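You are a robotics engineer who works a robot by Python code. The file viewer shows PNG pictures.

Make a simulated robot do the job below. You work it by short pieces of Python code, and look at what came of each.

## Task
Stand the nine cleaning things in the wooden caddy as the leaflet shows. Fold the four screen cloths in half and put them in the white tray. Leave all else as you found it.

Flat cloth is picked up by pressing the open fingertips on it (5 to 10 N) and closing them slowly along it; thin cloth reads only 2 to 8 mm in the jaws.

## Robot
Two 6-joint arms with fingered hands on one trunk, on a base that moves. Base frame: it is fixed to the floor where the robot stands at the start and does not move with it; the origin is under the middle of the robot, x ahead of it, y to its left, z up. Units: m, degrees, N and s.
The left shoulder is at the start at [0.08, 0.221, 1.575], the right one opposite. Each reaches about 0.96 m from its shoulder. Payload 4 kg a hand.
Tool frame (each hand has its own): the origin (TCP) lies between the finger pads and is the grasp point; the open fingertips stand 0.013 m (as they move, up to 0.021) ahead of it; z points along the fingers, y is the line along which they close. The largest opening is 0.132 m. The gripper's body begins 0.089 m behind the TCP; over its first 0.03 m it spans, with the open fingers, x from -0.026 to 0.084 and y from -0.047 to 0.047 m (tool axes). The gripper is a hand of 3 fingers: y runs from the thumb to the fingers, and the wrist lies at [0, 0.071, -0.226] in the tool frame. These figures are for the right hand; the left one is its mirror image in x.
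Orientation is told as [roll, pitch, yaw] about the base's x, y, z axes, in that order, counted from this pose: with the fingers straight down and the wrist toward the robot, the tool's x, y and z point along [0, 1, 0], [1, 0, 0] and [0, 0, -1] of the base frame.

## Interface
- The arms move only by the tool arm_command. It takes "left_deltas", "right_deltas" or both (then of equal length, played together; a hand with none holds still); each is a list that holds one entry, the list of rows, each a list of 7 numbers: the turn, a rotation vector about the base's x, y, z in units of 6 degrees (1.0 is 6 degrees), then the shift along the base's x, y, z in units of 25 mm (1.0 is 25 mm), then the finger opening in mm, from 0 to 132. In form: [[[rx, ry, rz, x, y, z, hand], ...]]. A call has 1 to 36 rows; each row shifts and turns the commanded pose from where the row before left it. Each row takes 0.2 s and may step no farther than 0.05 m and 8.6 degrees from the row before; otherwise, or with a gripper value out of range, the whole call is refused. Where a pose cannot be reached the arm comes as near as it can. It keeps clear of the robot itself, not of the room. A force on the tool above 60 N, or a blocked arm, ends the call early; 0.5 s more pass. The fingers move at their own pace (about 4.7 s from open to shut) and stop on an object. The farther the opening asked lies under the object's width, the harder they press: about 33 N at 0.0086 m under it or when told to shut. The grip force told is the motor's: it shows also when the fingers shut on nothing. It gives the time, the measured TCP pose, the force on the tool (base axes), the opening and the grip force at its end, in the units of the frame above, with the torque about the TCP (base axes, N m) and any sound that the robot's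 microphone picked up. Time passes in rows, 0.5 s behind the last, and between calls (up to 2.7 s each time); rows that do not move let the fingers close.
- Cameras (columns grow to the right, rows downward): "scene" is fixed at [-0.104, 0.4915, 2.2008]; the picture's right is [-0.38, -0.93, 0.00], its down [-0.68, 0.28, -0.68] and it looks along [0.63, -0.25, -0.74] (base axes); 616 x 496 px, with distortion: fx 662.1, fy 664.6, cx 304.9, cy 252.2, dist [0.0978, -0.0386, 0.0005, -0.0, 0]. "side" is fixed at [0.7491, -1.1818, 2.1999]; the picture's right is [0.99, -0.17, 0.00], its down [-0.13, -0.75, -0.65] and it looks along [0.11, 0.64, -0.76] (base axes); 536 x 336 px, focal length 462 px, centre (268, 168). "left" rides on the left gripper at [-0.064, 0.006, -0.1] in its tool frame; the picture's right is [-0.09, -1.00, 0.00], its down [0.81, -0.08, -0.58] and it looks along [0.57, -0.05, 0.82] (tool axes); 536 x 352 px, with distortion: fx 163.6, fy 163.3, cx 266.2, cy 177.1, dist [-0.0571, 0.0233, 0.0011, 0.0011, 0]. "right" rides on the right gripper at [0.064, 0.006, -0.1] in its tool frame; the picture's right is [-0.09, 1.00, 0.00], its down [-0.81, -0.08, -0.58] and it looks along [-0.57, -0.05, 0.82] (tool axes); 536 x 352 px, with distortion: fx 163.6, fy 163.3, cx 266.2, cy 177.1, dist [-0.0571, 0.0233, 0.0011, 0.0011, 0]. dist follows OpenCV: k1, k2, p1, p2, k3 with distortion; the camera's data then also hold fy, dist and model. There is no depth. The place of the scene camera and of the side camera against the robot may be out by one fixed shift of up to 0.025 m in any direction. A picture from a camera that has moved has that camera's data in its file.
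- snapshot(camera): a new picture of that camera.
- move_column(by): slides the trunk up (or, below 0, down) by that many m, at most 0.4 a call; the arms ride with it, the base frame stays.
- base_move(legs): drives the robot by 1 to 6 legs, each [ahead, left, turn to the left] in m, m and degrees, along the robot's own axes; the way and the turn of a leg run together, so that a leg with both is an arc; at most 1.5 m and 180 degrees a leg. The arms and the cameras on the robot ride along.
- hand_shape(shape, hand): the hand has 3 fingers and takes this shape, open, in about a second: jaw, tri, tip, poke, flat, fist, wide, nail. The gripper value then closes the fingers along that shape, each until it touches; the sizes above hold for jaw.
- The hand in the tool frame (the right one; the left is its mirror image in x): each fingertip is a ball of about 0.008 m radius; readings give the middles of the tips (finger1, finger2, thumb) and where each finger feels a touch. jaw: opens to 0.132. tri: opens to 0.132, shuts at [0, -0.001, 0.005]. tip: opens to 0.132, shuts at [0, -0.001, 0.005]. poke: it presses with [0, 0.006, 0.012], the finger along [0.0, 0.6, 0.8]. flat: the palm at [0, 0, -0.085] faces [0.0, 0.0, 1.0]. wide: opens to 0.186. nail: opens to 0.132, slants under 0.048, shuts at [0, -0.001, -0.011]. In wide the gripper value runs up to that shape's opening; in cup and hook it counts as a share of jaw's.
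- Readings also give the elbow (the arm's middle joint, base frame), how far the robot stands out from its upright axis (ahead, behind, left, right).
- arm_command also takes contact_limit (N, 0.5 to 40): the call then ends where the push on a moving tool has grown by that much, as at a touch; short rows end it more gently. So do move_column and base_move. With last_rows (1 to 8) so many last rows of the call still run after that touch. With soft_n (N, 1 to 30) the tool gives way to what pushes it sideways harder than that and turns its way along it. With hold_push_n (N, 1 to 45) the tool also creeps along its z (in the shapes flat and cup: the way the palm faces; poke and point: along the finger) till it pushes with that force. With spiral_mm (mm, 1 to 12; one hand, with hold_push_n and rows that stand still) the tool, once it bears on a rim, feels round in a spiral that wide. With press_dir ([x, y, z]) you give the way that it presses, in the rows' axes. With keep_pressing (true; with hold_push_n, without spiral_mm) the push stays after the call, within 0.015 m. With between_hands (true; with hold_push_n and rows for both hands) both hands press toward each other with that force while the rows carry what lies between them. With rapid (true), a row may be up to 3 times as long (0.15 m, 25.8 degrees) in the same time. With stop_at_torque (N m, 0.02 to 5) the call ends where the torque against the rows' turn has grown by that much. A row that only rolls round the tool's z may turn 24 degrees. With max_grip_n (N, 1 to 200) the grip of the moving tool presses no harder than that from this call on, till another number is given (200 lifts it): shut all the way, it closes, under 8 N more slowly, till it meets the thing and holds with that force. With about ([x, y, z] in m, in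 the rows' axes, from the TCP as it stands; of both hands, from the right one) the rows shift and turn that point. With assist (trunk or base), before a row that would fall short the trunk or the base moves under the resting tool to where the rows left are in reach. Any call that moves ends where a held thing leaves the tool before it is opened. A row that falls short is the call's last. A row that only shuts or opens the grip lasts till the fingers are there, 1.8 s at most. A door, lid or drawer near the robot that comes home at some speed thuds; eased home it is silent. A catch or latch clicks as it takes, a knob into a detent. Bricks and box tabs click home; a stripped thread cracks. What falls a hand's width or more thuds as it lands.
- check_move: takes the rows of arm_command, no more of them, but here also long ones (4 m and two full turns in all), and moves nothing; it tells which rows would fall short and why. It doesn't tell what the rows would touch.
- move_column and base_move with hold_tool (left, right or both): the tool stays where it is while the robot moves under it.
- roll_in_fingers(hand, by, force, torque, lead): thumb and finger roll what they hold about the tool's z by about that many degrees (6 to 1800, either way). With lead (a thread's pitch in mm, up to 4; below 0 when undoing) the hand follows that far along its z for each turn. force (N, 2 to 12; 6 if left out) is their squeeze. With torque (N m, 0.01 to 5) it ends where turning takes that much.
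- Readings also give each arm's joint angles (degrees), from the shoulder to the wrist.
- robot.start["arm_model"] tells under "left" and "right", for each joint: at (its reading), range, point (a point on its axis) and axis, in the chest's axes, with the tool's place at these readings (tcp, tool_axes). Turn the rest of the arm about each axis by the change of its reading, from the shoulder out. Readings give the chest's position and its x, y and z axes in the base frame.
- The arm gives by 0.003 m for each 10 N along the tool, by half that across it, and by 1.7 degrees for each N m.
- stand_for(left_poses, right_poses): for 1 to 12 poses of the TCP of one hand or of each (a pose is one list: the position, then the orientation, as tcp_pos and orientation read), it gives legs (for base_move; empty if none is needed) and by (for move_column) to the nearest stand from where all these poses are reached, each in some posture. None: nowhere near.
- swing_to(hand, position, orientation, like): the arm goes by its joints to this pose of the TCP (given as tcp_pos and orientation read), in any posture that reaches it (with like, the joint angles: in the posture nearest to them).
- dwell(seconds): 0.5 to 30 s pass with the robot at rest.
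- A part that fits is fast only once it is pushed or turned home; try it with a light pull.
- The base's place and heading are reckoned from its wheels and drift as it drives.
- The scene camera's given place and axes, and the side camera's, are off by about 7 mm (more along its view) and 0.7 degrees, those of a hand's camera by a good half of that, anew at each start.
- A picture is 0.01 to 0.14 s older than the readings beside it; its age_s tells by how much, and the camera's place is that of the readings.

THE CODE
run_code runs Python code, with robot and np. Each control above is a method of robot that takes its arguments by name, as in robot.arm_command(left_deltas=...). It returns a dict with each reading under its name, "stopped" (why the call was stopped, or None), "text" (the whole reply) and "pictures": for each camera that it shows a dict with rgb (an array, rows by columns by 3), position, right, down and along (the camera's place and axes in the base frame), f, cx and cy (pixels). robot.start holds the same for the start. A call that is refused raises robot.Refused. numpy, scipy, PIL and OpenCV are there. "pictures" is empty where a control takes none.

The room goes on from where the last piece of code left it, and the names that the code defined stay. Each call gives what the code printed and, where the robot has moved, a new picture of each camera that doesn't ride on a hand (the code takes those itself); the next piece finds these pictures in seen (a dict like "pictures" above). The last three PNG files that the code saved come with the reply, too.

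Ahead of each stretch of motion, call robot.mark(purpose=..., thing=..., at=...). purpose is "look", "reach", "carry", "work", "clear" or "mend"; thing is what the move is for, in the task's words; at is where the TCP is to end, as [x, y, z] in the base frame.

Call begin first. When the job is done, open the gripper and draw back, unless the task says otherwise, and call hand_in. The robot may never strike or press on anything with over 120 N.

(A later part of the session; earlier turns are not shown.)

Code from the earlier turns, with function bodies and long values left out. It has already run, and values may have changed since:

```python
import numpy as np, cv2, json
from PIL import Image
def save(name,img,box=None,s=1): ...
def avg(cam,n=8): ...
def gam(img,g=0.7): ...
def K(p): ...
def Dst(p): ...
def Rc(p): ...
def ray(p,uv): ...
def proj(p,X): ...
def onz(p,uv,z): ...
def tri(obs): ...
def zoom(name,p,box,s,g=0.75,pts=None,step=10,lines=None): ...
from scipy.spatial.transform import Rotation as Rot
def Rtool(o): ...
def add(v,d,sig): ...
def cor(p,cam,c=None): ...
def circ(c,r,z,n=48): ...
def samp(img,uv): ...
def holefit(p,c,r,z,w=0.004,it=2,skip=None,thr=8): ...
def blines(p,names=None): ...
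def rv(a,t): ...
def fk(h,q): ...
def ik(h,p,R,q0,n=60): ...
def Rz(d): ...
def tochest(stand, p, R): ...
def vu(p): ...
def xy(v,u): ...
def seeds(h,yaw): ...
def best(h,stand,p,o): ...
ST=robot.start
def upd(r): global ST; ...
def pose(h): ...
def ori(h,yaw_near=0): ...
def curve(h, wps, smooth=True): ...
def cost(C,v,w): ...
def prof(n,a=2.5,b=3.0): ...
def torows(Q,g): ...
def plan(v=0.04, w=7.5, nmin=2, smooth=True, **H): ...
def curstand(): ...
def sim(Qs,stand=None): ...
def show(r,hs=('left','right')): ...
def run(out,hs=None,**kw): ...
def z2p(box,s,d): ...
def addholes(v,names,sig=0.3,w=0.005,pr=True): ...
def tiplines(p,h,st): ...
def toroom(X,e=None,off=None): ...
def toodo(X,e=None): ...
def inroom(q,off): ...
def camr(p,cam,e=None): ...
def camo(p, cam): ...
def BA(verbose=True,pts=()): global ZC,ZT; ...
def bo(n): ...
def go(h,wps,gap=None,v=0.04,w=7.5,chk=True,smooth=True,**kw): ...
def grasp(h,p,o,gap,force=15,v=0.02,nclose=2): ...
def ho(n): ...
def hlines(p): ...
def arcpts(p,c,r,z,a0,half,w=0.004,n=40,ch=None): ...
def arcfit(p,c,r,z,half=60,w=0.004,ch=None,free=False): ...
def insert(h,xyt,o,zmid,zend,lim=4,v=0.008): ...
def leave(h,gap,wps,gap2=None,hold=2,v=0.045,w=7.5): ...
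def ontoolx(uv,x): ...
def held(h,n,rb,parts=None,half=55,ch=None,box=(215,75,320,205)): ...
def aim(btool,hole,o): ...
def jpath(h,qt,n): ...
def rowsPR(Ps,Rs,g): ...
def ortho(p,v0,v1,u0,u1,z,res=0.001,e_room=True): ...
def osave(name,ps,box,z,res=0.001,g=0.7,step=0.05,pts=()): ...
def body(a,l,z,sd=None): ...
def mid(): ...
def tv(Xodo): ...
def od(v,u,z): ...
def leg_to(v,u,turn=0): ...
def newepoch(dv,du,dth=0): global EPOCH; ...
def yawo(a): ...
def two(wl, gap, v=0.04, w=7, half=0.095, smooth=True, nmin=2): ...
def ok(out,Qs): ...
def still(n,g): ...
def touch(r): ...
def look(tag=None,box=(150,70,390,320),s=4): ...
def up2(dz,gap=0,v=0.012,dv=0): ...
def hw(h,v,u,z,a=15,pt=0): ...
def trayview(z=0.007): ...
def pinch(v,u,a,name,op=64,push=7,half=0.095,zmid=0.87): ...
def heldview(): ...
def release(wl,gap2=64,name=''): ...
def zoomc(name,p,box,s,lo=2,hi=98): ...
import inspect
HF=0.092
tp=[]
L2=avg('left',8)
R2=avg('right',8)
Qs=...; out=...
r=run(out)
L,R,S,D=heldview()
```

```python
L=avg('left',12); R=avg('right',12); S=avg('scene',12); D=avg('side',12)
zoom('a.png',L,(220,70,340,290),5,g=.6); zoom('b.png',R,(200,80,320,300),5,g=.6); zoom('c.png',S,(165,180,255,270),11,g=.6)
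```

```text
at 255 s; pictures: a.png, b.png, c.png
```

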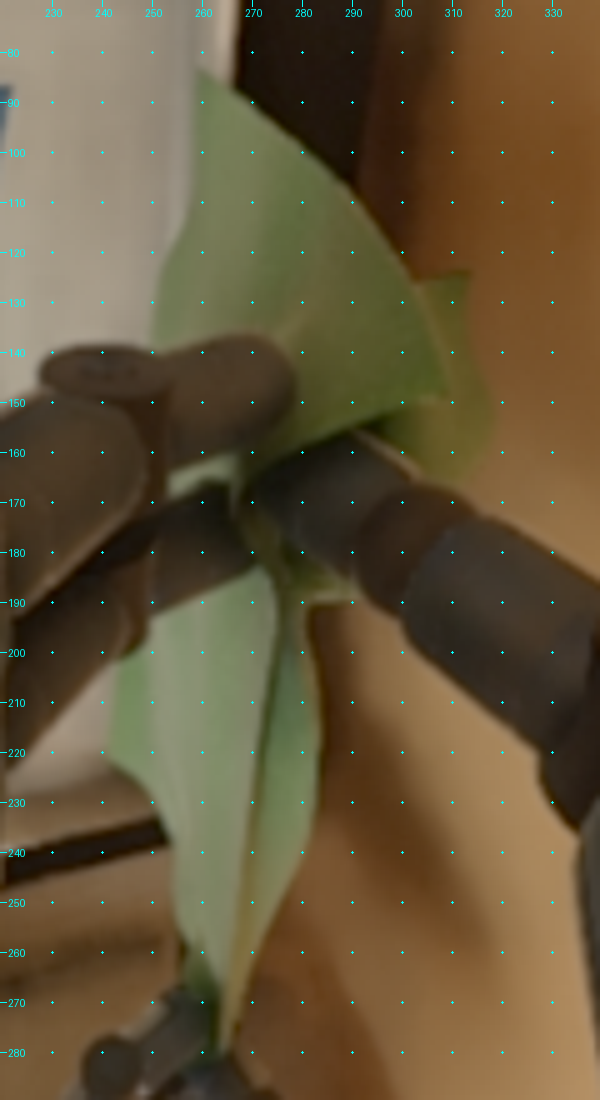

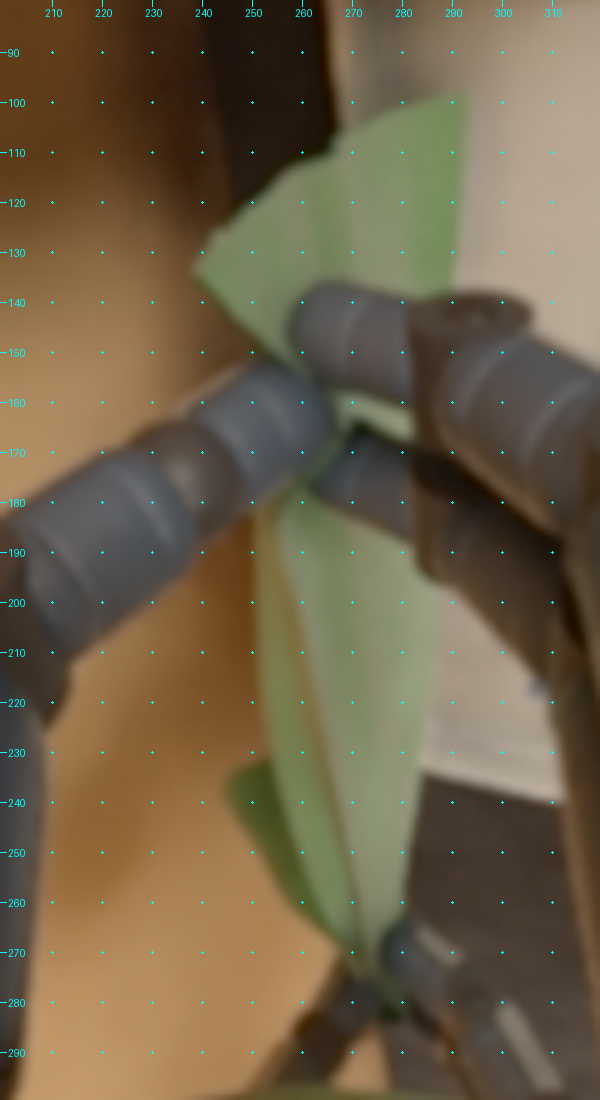

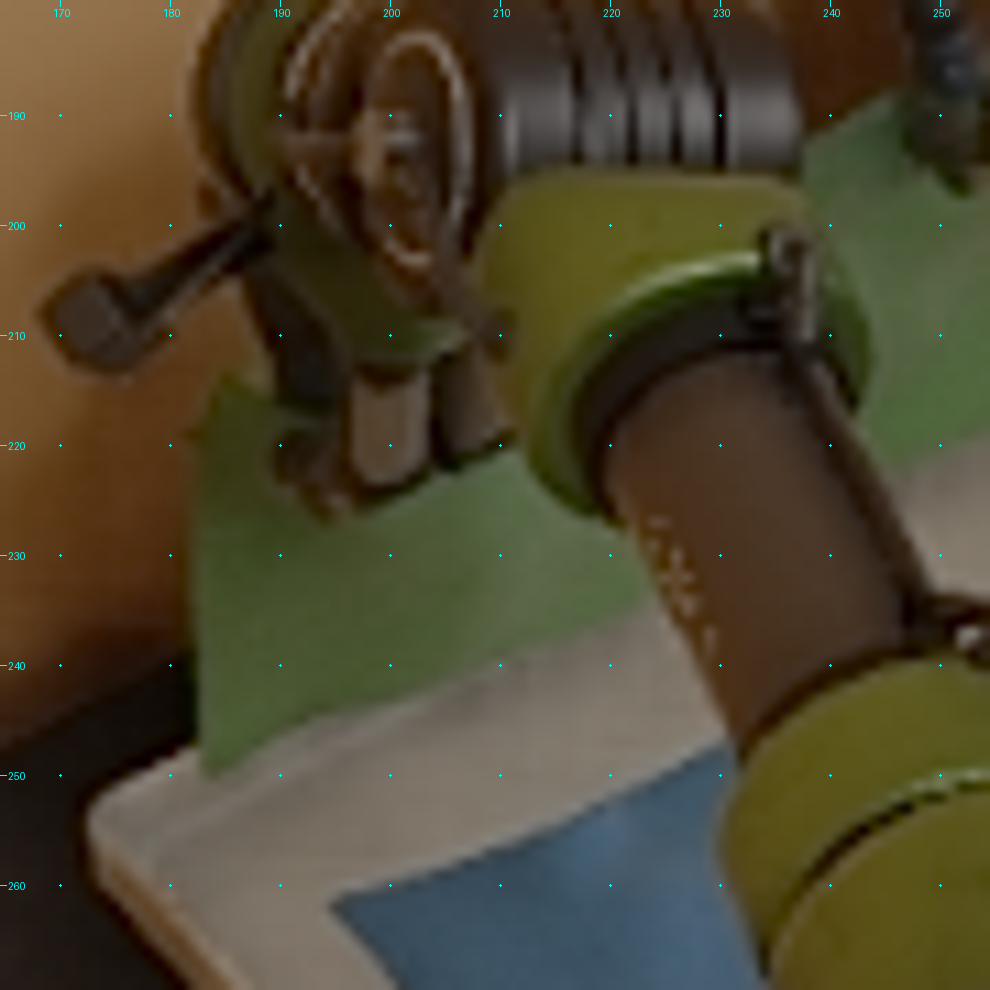

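```python
Lr=camr(L,'left'); Rr=camr(R,'right'); Sr=camr(S,'scene'); Dr=camr(D,'side')
def T(nm,obs):
    X,res=tri(obs); print(nm,np.round(vu(X),3),'z %.3f'%X[2],res); return X
T('near-left',[(Lr,(259,83.5)),(Sr,(183.3,250.3))])
T('near-right',[(Rr,(293,98)),(Lr,(241,221))])
T('near-right',[(Rr,(293,98)),(Dr,(240+838/9-.5,80+497/9-.5))])
T('far-left',[(Lr,(313.5,123.5)),(Rr,(243.5,237))])
T('apex-left',[(Lr,(309.5,149)),(Sr,(185,213))])
T('apex-right',[(Rr,(238,133)),(Dr,(240+882/9-.5,80+285/9-.5))])
for h in('left','right'): print(h,tv(pose(h)[0]),pose(h)[0][2])
```

```text
Traceback (most recent call last):
  File "code84", line 4, in <module>
    T('near-left',[(Lr,(259,83.5)),(Sr,(183.3,250.3))])
    ~^^^^^^^^^^^^^^^^^^^^^^^^^^^^^^^^^^^^^^^^^^^^^^^^^^
  File "code84", line 3, in T
    X,res=tri(obs); print(nm,np.round(vu(X),3),'z %.3f'%X[2],res); return X
                                      ~~^^^
  File "code8", line 25, in vu
    def vu(p): return (T.T@np.r_[p[0],p[1],0])[:2]
                       ^^^
AttributeError: 'function' object has no attribute 'T'
at 255 s; pictures: none, as the robot has not moved
```

```python
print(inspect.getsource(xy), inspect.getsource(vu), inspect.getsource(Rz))
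T=Rz(15)
def TRI(nm,obs):
    X,res=tri(obs); print(nm,np.round(vu(X),3),'z %.3f'%X[2],res); return X
TRI('near-left',[(Lr,(259,83.5)),(Sr,(183.3,250.3))])
TRI('near-right',[(Rr,(293,98)),(Lr,(241,221))])
TRI('near-right',[(Rr,(293,98)),(Dr,(240+838/9-.5,80+497/9-.5))])
TRI('far-left',[(Lr,(313.5,123.5)),(Rr,(243.5,237))])
TRI('apex-left',[(Lr,(309.5,149)),(Sr,(185,213))])
TRI('apex-right',[(Rr,(238,133)),(Dr,(240+882/9-.5,80+285/9-.5))])
for h in('left','right'): print(h,tv(pose(h)[0]),pose(h)[0][2])
print(vu(np.array([0.94840681,0.28515607,1.045])),'should be 0.98989 0.02997')
```

```text
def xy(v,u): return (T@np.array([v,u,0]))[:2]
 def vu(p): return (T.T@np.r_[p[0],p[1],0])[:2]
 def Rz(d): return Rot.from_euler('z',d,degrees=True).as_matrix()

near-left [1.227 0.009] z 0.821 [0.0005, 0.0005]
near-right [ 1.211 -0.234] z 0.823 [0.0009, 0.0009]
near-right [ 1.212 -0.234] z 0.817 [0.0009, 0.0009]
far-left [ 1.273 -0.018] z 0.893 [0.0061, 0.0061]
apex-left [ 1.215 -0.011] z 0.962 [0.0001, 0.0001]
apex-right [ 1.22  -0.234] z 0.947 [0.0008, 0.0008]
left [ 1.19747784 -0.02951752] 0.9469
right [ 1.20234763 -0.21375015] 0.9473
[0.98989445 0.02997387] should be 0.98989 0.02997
at 255 s; pictures: none, as the robot has not moved
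```

```python
def onu(p,uv,u):
    o,d=ray(p,uv); n=T[:,1]; t=(u-o@n)/(d@n); X=o+d*t; return np.r_[vu(X),X[2]].round(3)
for uv in[(266,107),(256,114),(243,126),(280,101)]: print(uv,onu(Rr,uv,-0.234),onu(Rr,uv,-0.240))
for a in[(313.5,123.5),(317,140),(319,150),(312,166),(290,189)]:
    for b in[(243.5,237),(253,231),(258,262)]:
        X,res=tri([(Lr,a),(Rr,b)]); print(a,b,vu(X).round(3),round(X[2],3),res)
def zc(name,p,box,s,lo=1,hi=99):
    im=p['f32'][box[1]:box[3],box[0]:box[2]].astype(np.float32); im=cv2.resize(im,None,fx=s,fy=s,interpolation=cv2.INTER_CUBIC)
    a,b=np.percentile(im,[lo,hi]); Image.fromarray((np.clip((im-a)/(b-a),0,1)**0.7*255).astype(np.uint8)).save(name)
zc('a.png',R,(230,90,300,160),12); zc('b.png',L,(260,100,340,200),10); zc('c.png',D,(300,85,350,145),15)
```

```text
(266, 107) [ 1.228 -0.234  0.872] [ 1.218 -0.24   0.898]
(256, 114) [ 1.228 -0.234  0.899] [ 1.218 -0.24   0.921]
(243, 126) [ 1.224 -0.234  0.933] [ 1.215 -0.24   0.95 ]
(280, 101) [ 1.222 -0.234  0.841] [ 1.213 -0.24   0.872]
(313.5, 123.5) (243.5, 237) [ 1.273 -0.018] 0.893 [0.0061, 0.0061]
(313.5, 123.5) (253, 231) [ 1.269 -0.02 ] 0.883 [0.0035, 0.0035]
(313.5, 123.5) (258, 262) [ 1.24  -0.007] 0.926 [0.0006, 0.0006]
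(317, 140) (243.5, 237) [ 1.271 -0.032] 0.903 [0.002, 0.002]
(317, 140) (253, 231) [ 1.266 -0.034] 0.894 [0.0072, 0.0072]
(317, 140) (258, 262) [ 1.239 -0.017] 0.932 [0.0034, 0.0034]
(319, 150) (243.5, 237) [ 1.269 -0.04 ] 0.909 [0.0004, 0.0004]
(319, 150) (253, 231) [ 1.264 -0.042] 0.901 [0.0093, 0.0093]
(319, 150) (258, 262) [ 1.238 -0.024] 0.936 [0.0051, 0.0051]
(312, 166) (243.5, 237) [ 1.261 -0.054] 0.917 [0.0008, 0.0008]
(312, 166) (253, 231) [ 1.257 -0.056] 0.909 [0.0075, 0.0075]
(312, 166) (258, 262) [ 1.234 -0.036] 0.941 [0.004, 0.004]
(290, 189) (243.5, 237) [ 1.245 -0.078] 0.926 [0.0083, 0.0083]
(290, 189) (253, 231) [ 1.241 -0.08 ] 0.918 [0.001, 0.001]
(290, 189) (258, 262) [ 1.223 -0.056] 0.946 [0.0024, 0.0024]
at 255 s; pictures: a.png, b.png, c.png
```

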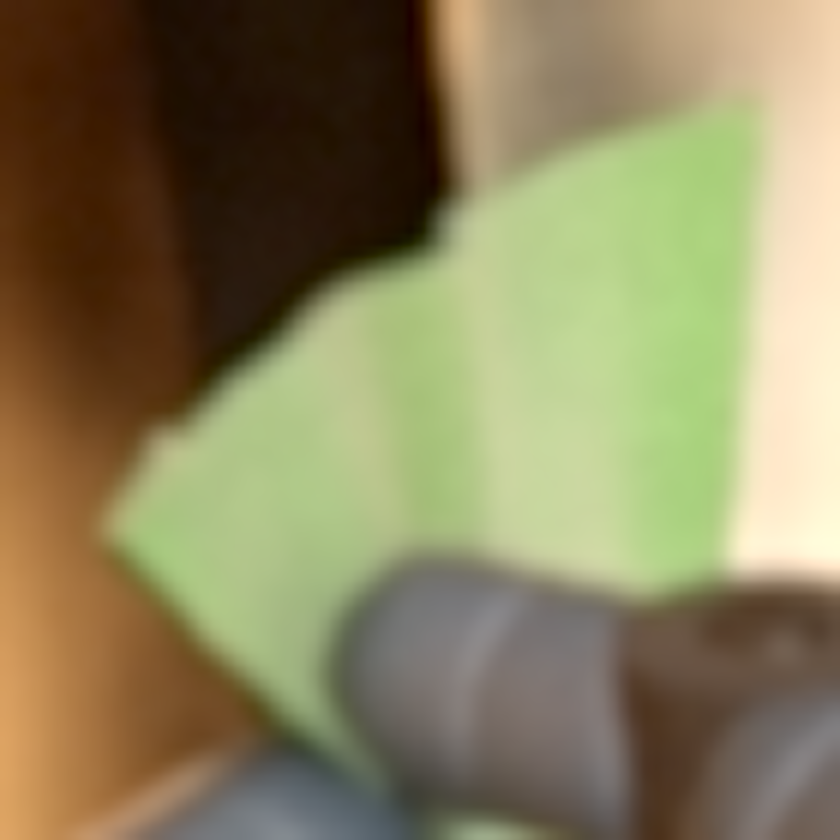

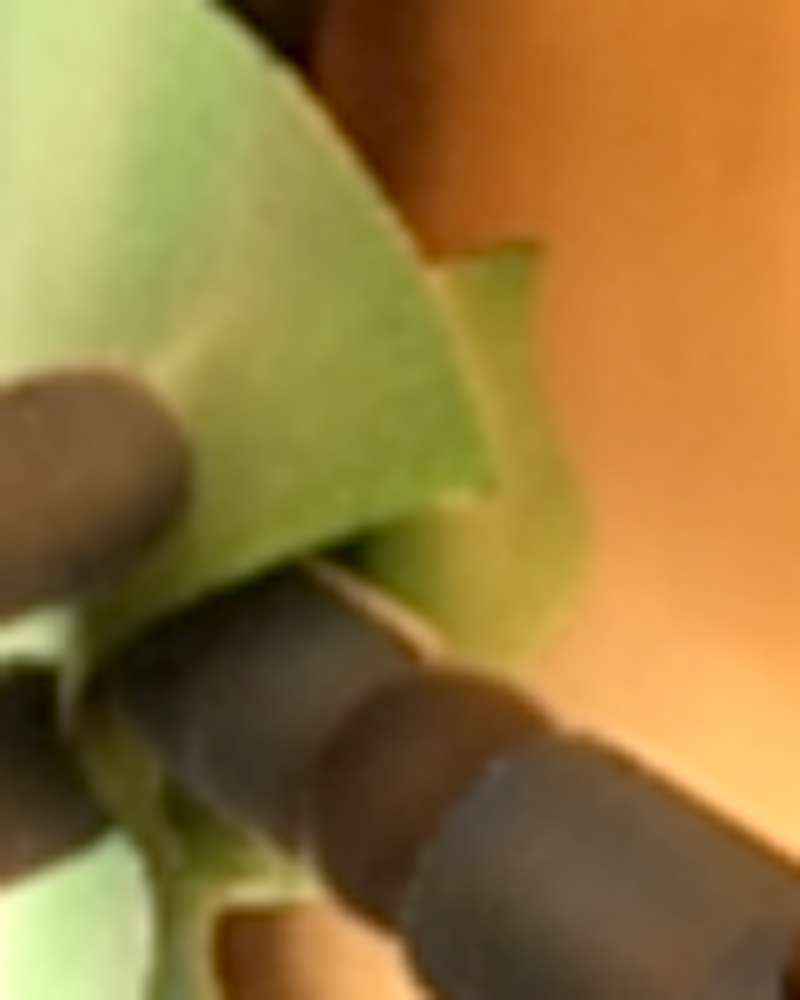

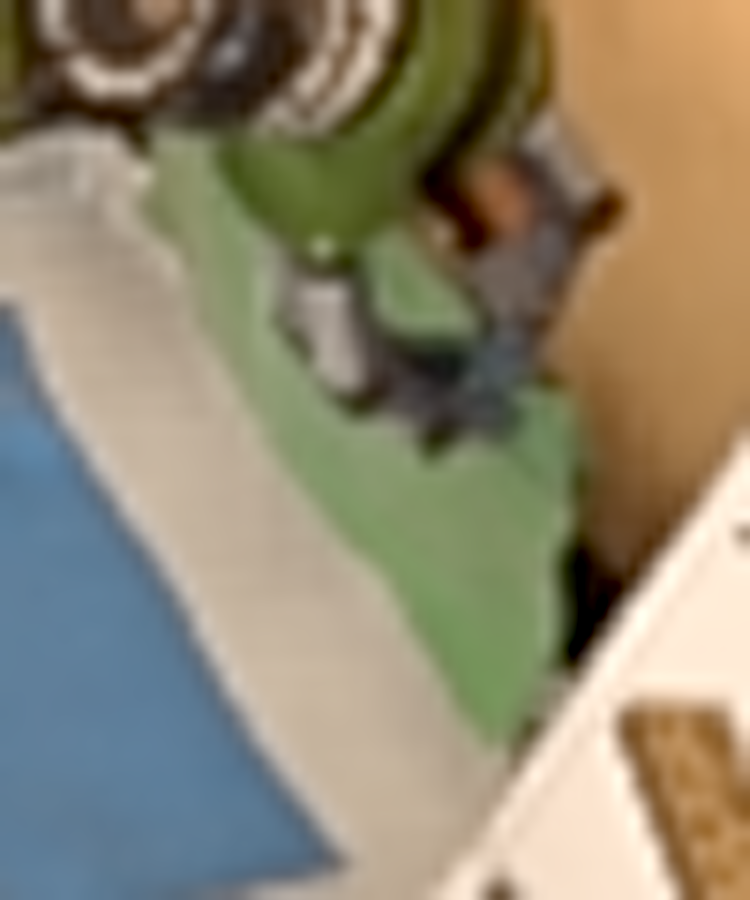

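```python
def hwt(h,v,u,z,a,pt,toe=0):
    s=1 if h=='left' else -1
    y0=yawo(a)-180*s
    Rm=Rot.from_euler('xyz',[0,pt,y0],degrees=True)*Rot.from_euler('z',s*toe,degrees=True)
    e=Rm.as_euler('xyz',degrees=True); e[2]=y0+((e[2]-y0+180)%360-180)
    return (od(v,u,z),list(e))
def two2(wl,gap,v=0.04,w=7,half=0.0925,smooth=True,nmin=2,dl=(0,0,0),dr=(0,0,0)):
    H={}
    for h,s,dd in(('left',1,dl),('right',-1,dr)):
        wps=[]
        for vv,uu,z,a,pt,tl,tr in wl:
            c=vu(np.array([*xy(vv,uu),z])+Rz(a)@np.array([0,s*half,0]))
            wps.append(hwt(h,c[0]+dd[0],c[1]+dd[1],z+dd[2],a,pt,tl if s>0 else tr))
        H[h]=(wps,gap)
    return plan(v=v,w=w,smooth=smooth,nmin=nmin,**H)
for tl,tr in((0,0),(20,10),(30,15),(40,0)):
    out,Qs=two2([(1.19,-0.1215,0.925,16.5,22,tl*.7,tr*.7),(1.15,-0.1215,0.885,16.5,28,tl,tr),(1.075,-0.1215,0.838,16.5,34,tl,tr)],0,v=0.015,w=4)
    print(tl,tr); sim(Qs); print(robot.check_move(**out)['text'][:400])
```

```text
0 0
left rows 14 min margin 18 at 0 max err 0.0001 elbow z 1.12 q end [-20.   2.  71. -90. -20. -84.]
right rows 14 min margin 18 at 0 max err 0.0001 elbow z 1.12 q end [-21.   2.  71. -90. -20. -84.]
every row is in reach
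left fingertips at the last pose, as now bent (base frame): [[1.032, 0.272, 0.831], [1.037, 0.249, 0.832], [1.043, 0.263, 0.839]]
right fingertips at the last pose, as now bent (base frame): [[1.093, 0.072, 0.832], [1.087, 0.095, 0.833], [1.097, 0.085, 0.839]]
20 10
left rows 17 min margin 18 at 0 max err 0.0001 elbow z 1.12 q end [-24.   4.  69. -84. -35. -73.]
right rows 17 min margin 18 at 0 max err 0.0001 elbow z 1.12 q end [-22.   3.  70. -87. -28. -78.]
every row is in reach
left fingertips at the last pose, as now bent (base frame): [[1.029, 0.269, 0.829], [1.041, 0.249, 0.834], [1.042, 0.265, 0.839]]
right fingertips at the last pose, as now bent (base frame): [[1.092, 0.072, 0.831], [1.089, 0.096, 0.834], [1.097, 0.084, 0.839]]
30 15
left rows 19 min margin 18 at 0 max err 0.0001 elbow z 1.13 q end [-25.   5.  68. -80. -43. -68.]
right rows 19 min margin 18 at 0 max err 0.0001 elbow z 1.12 q end [-23.   3.  70. -85. -32. -76.]
every row is in reach
left fingertips at the last pose, as now bent (base frame): [[1.028, 0.268, 0.828], [1.043, 0.25, 0.836], [1.041, 0.266, 0.839]]
right fingertips at the last pose, as now bent (base frame): [[1.091, 0.072, 0.831], [1.09, 0.096, 0.835], [1.097, 0.083, 0.839]]
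40 0
left rows 21 min margin 18 at 0 max err 0.0001 elbow z 1.13 q end [-26.   6.  67. -76. -49. -64.]
right rows 21 min margin 18 at 0 max err 0.0000 elbow z 1.12 q end [-21.   2.  71. -90. -20. -84.]
every row is in reach
left fingertips at the last pose, as now bent (base frame): [[1.028, 0.266, 0.828], [1.044, 0.251, 0.837], [1.04, 0.267, 0.838]]
right fingertips at the last pose, as now bent (base frame): [[1.094, 0.072, 0.832], [1.087, 0.095, 0.833], [1.097, 0.085, 0.839]]
at 255 s; pictures: scene, side
```

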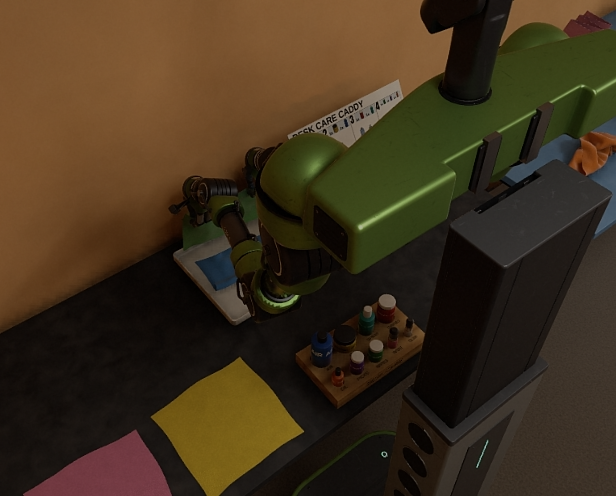

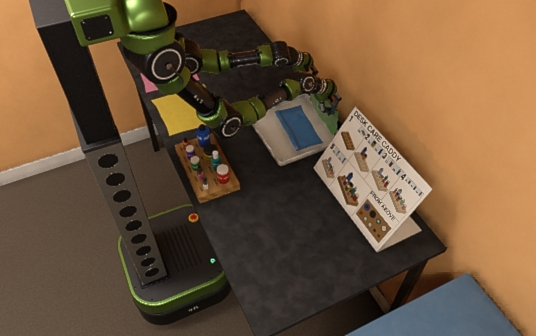

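```python
out,Qs=two2([(1.19,-0.1215,0.935,16.5,21,16,7),(1.168,-0.1215,0.915,16.5,23,30,14)],0,v=0.013,w=5)
sim(Qs); ok(out,Qs)
robot.mark(purpose='mend',thing='green screen cloth',at=[*map(float,od(1.09,-0.1215,0.842))])
r=run(out); touch(r)
L,R,S,D=heldview()
zoom('b.png',D,(240,80,350,175),9,step=0)
```

```text
left rows 10 min margin 18 at 0 max err 0.0001 elbow z 1.16 q end [ -19.   20.   66.  -52.  -46. -103.]
right rows 10 min margin 18 at 0 max err 0.0001 elbow z 1.15 q end [ -17.   18.   69.  -44.  -36. -123.]
t 257.4 stopped None base [0.4818, -0.0077, 17.0] chest z 1.4951
  left [1.1257, 0.2836, 0.9156] [11.9, 19.9, -131.1] F [1.9, -7.4, -0.2] T [0.2, 0.03, 0.07] gap 0.0 grip 25.2 q [-19.4, 20.1, 0.0, 66.9, -51.9, -46.7, -103.2]
  right [1.1793, 0.1101, 0.9163] [-5.6, 22.4, -177.7] F [-1.1, -0.2, 0.7] T [0.77, 0.17, 0.71] gap 0.0 grip 25.2 q [-17.1, 17.8, 0.0, 70.0, -43.3, -35.9, -123.6]
{'left_fingertips': [[-0.0121, 0.0042, 0.0056], [0.0121, 0.0046, 0.0046], [-0.0001, -0.0071, 0.0043]], 'right_fingertips': [[0.0122, 0.0025, 0.0057], [-0.0128, 0.0026, 0.0063], [0.0002, -0.0072, 0.004]]}
at 258 s; pictures: scene, side, a.png, c.png, b.png
```

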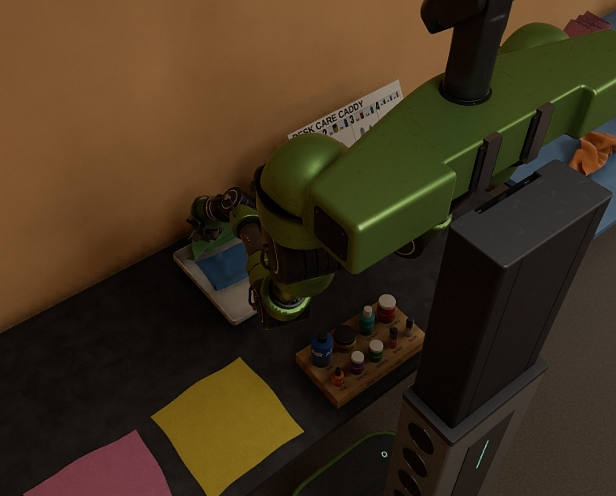

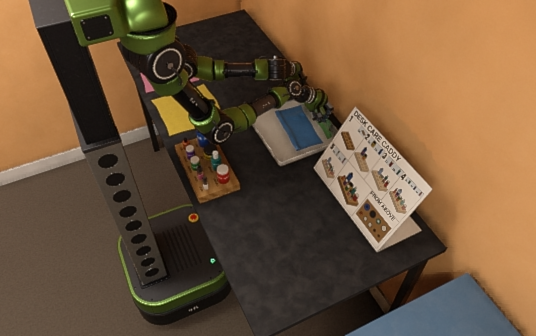

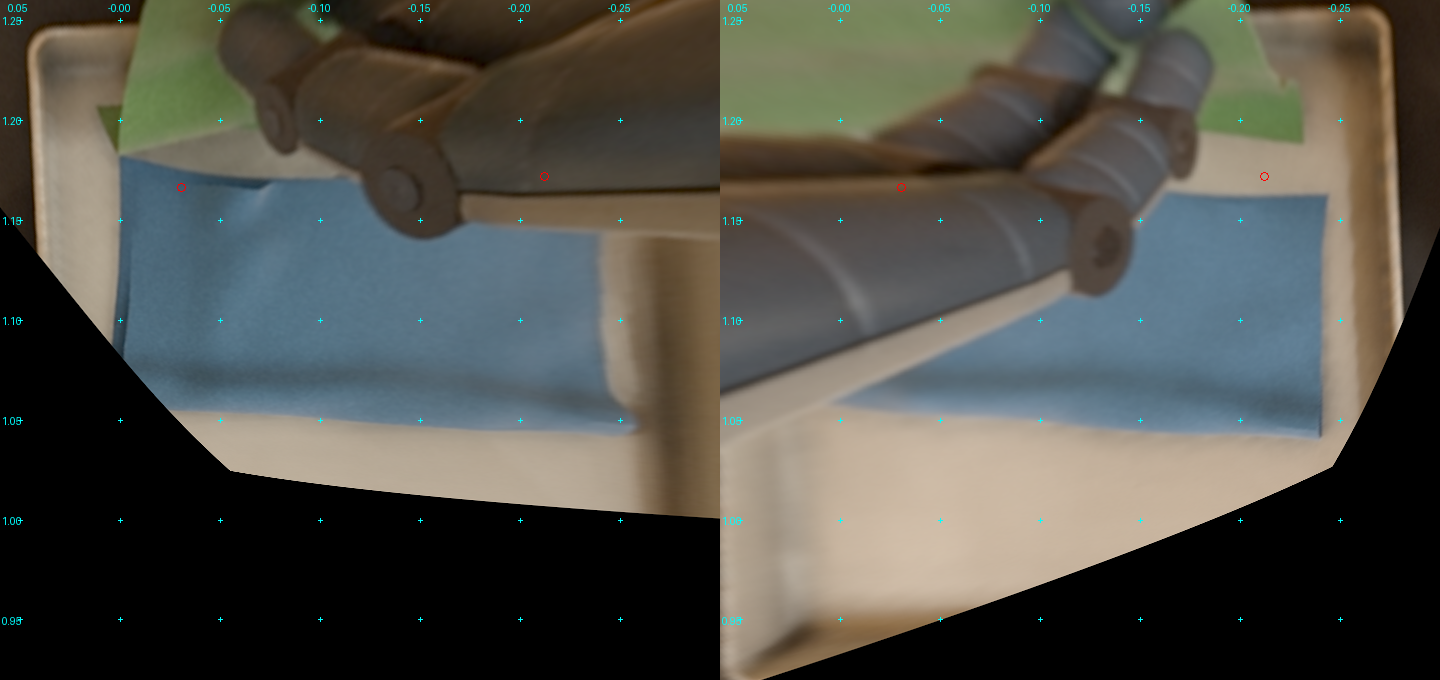

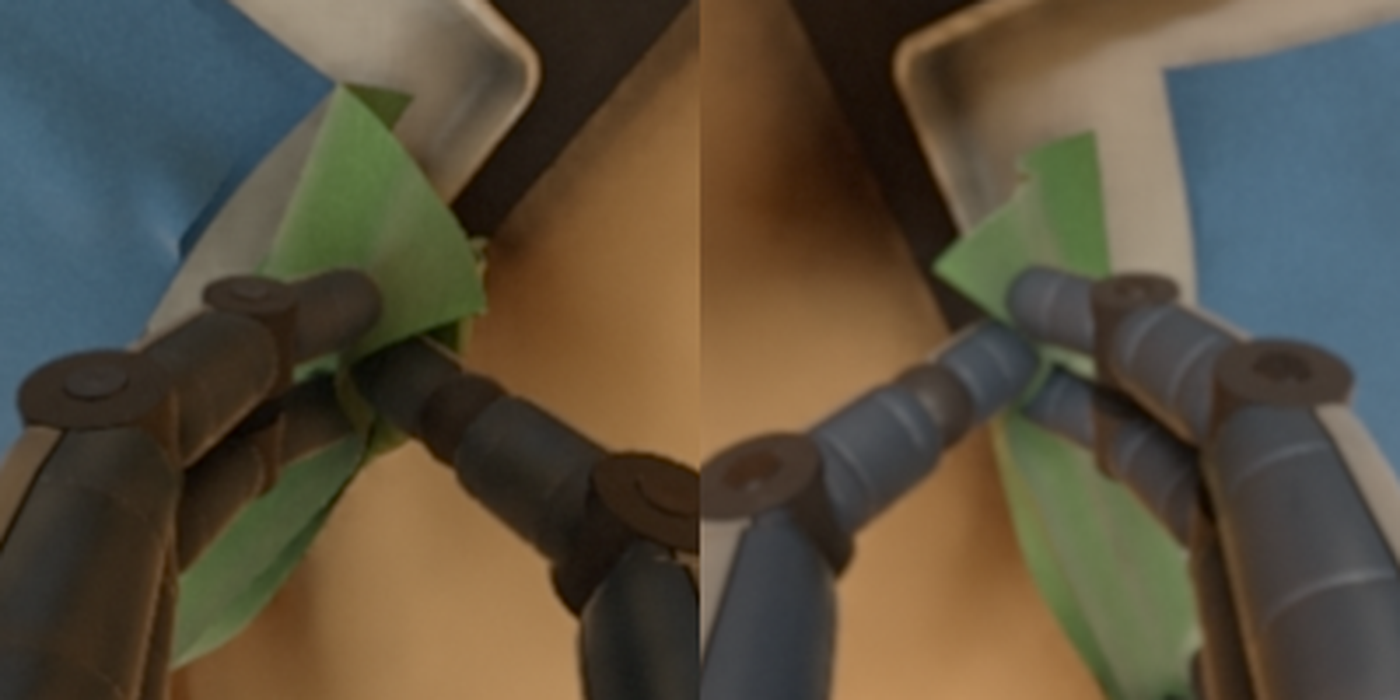

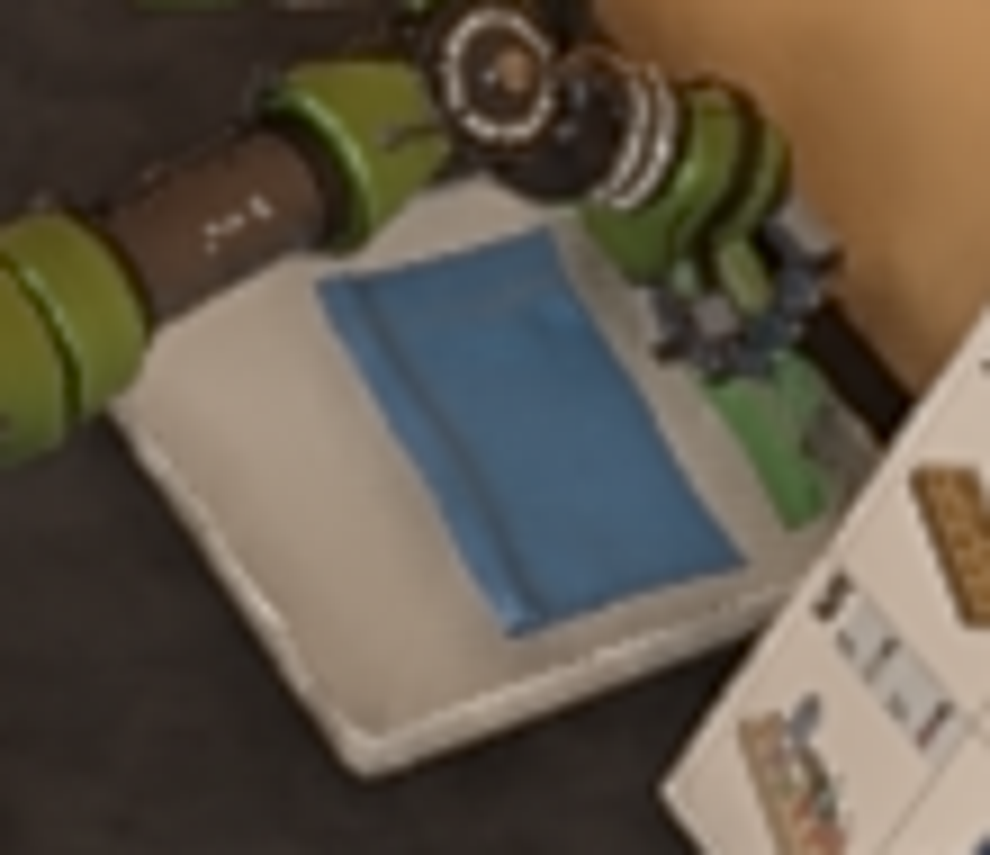

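```python
out,Qs=two2([(1.14,-0.1215,0.912,16.5,25,30,14),(1.114,-0.1215,0.897,16.5,27,30,14)],0,v=0.013,w=5,half=0.0905)
sim(Qs); ok(out,Qs)
r=run(out); touch(r)
L,R,S,D=heldview()
zoom('b.png',D,(240,80,350,175),9,step=0)
```

```text
left rows 7 min margin 64 at 0 max err 0.0000 elbow z 1.13 q end [-22.  10.  75. -58. -46. -95.]
right rows 7 min margin 49 at 0 max err 0.0000 elbow z 1.13 q end [ -20.    8.   78.  -53.  -35. -112.]
t 259.3 stopped None base [0.4818, -0.0077, 17.0] chest z 1.4951
  left [1.0731, 0.2684, 0.8973] [14.3, 23.0, -130.3] F [1.8, -6.6, 0.0] T [0.12, 0.05, 0.05] gap 0.0 grip 25.1 q [-22.0, 10.1, 0.0, 76.0, -57.8, -46.2, -96.1]
  right [1.1258, 0.0947, 0.8973] [-7.3, 26.0, -178.7] F [-0.2, 0.0, 0.4] T [0.67, 0.23, 0.74] gap 0.0 grip 25.0 q [-19.8, 7.9, 0.0, 78.3, -52.6, -34.6, -113.0]
{'left_fingertips': [[-0.0121, 0.0042, 0.0056], [0.0121, 0.0046, 0.0046], [-0.0001, -0.0071, 0.0043]], 'right_fingertips': [[0.0122, 0.0025, 0.0057], [-0.0128, 0.0026, 0.0063], [0.0002, -0.0072, 0.004]]}
at 259 s; pictures: scene, side, a.png, c.png, b.png
```

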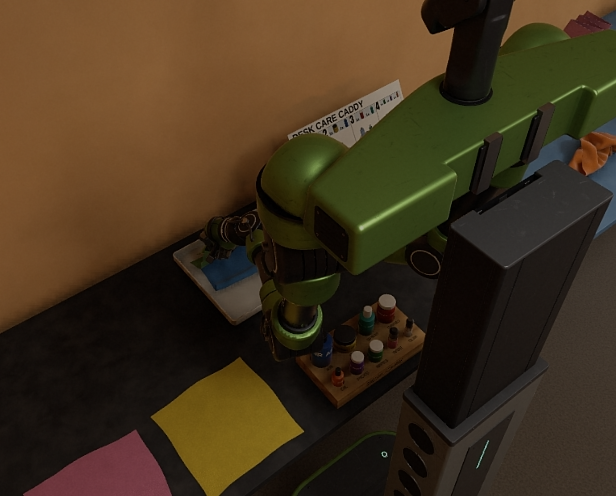

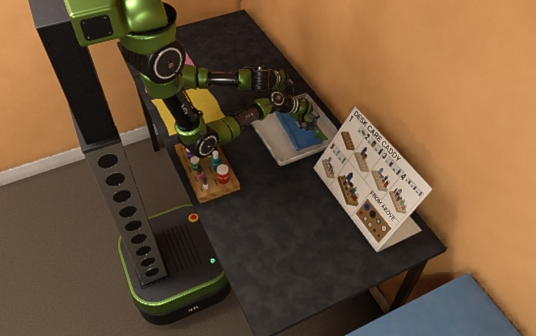

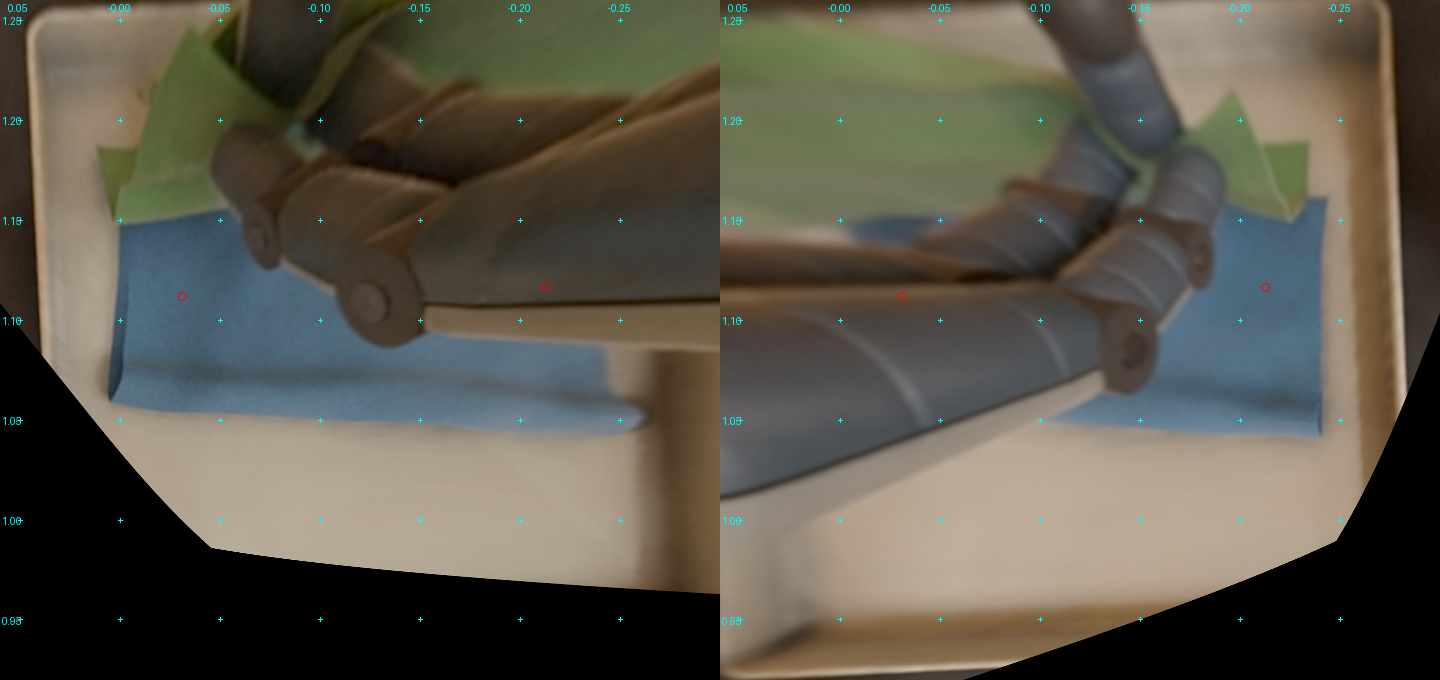

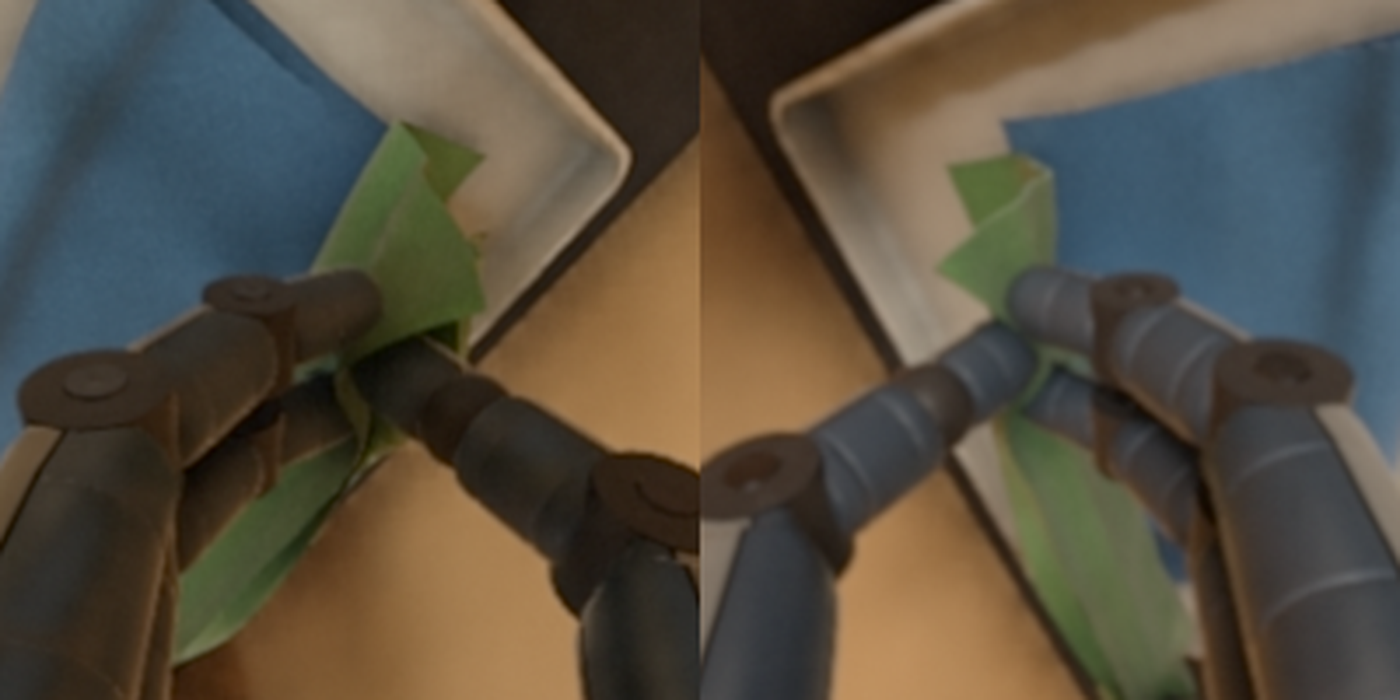

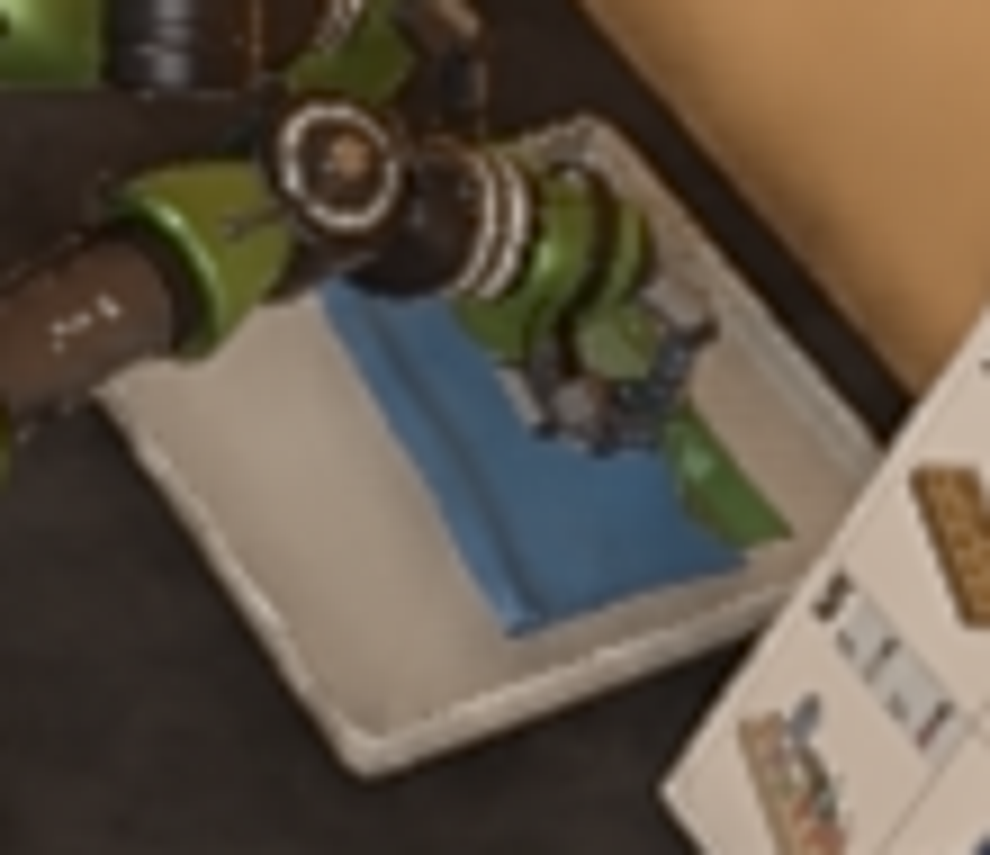

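```python
out,Qs=two2([(1.094,-0.1215,0.872,16,30,26,12),(1.08,-0.1215,0.840,15.5,33,20,10)],0,v=0.013,w=5,half=0.087)
sim(Qs); ok(out,Qs)
r=run(out); touch(r)
L,R,S,D=heldview()
zoom('b.png',D,(240,80,350,175),9,step=0)
```

```text
left rows 8 min margin 67 at 8 max err 0.0001 elbow z 1.13 q end [-24.   5.  69. -81. -34. -76.]
right rows 8 min margin 59 at 0 max err 0.0001 elbow z 1.12 q end [-23.   4.  70. -83. -30. -82.]
t 261.5 stopped None base [0.4818, -0.0077, 17.0] chest z 1.4951
  left [1.0419, 0.2584, 0.8397] [12.8, 31.2, -139.9] F [0.2, -1.8, -0.1] T [0.18, 0.04, 0.22] gap 0.0 grip 25.0 q [-23.5, 4.7, 0.0, 69.0, -82.2, -34.7, -75.3]
  right [1.09, 0.0882, 0.8387] [-6.3, 32.2, -176.5] F [1.0, -5.6, 0.4] T [0.63, 0.18, 0.73] gap 0.0 grip 25.2 q [-23.3, 3.9, 0.0, 69.9, -83.1, -30.3, -81.8]
{'left_fingertips': [[-0.0121, 0.0042, 0.0056], [0.0121, 0.0046, 0.0046], [-0.0001, -0.0071, 0.0043]], 'right_fingertips': [[0.0122, 0.0025, 0.0057], [-0.0113, 0.0021, 0.0052], [0.0002, -0.0072, 0.004]]}
at 262 s; pictures: scene, side, a.png, c.png, b.png
```

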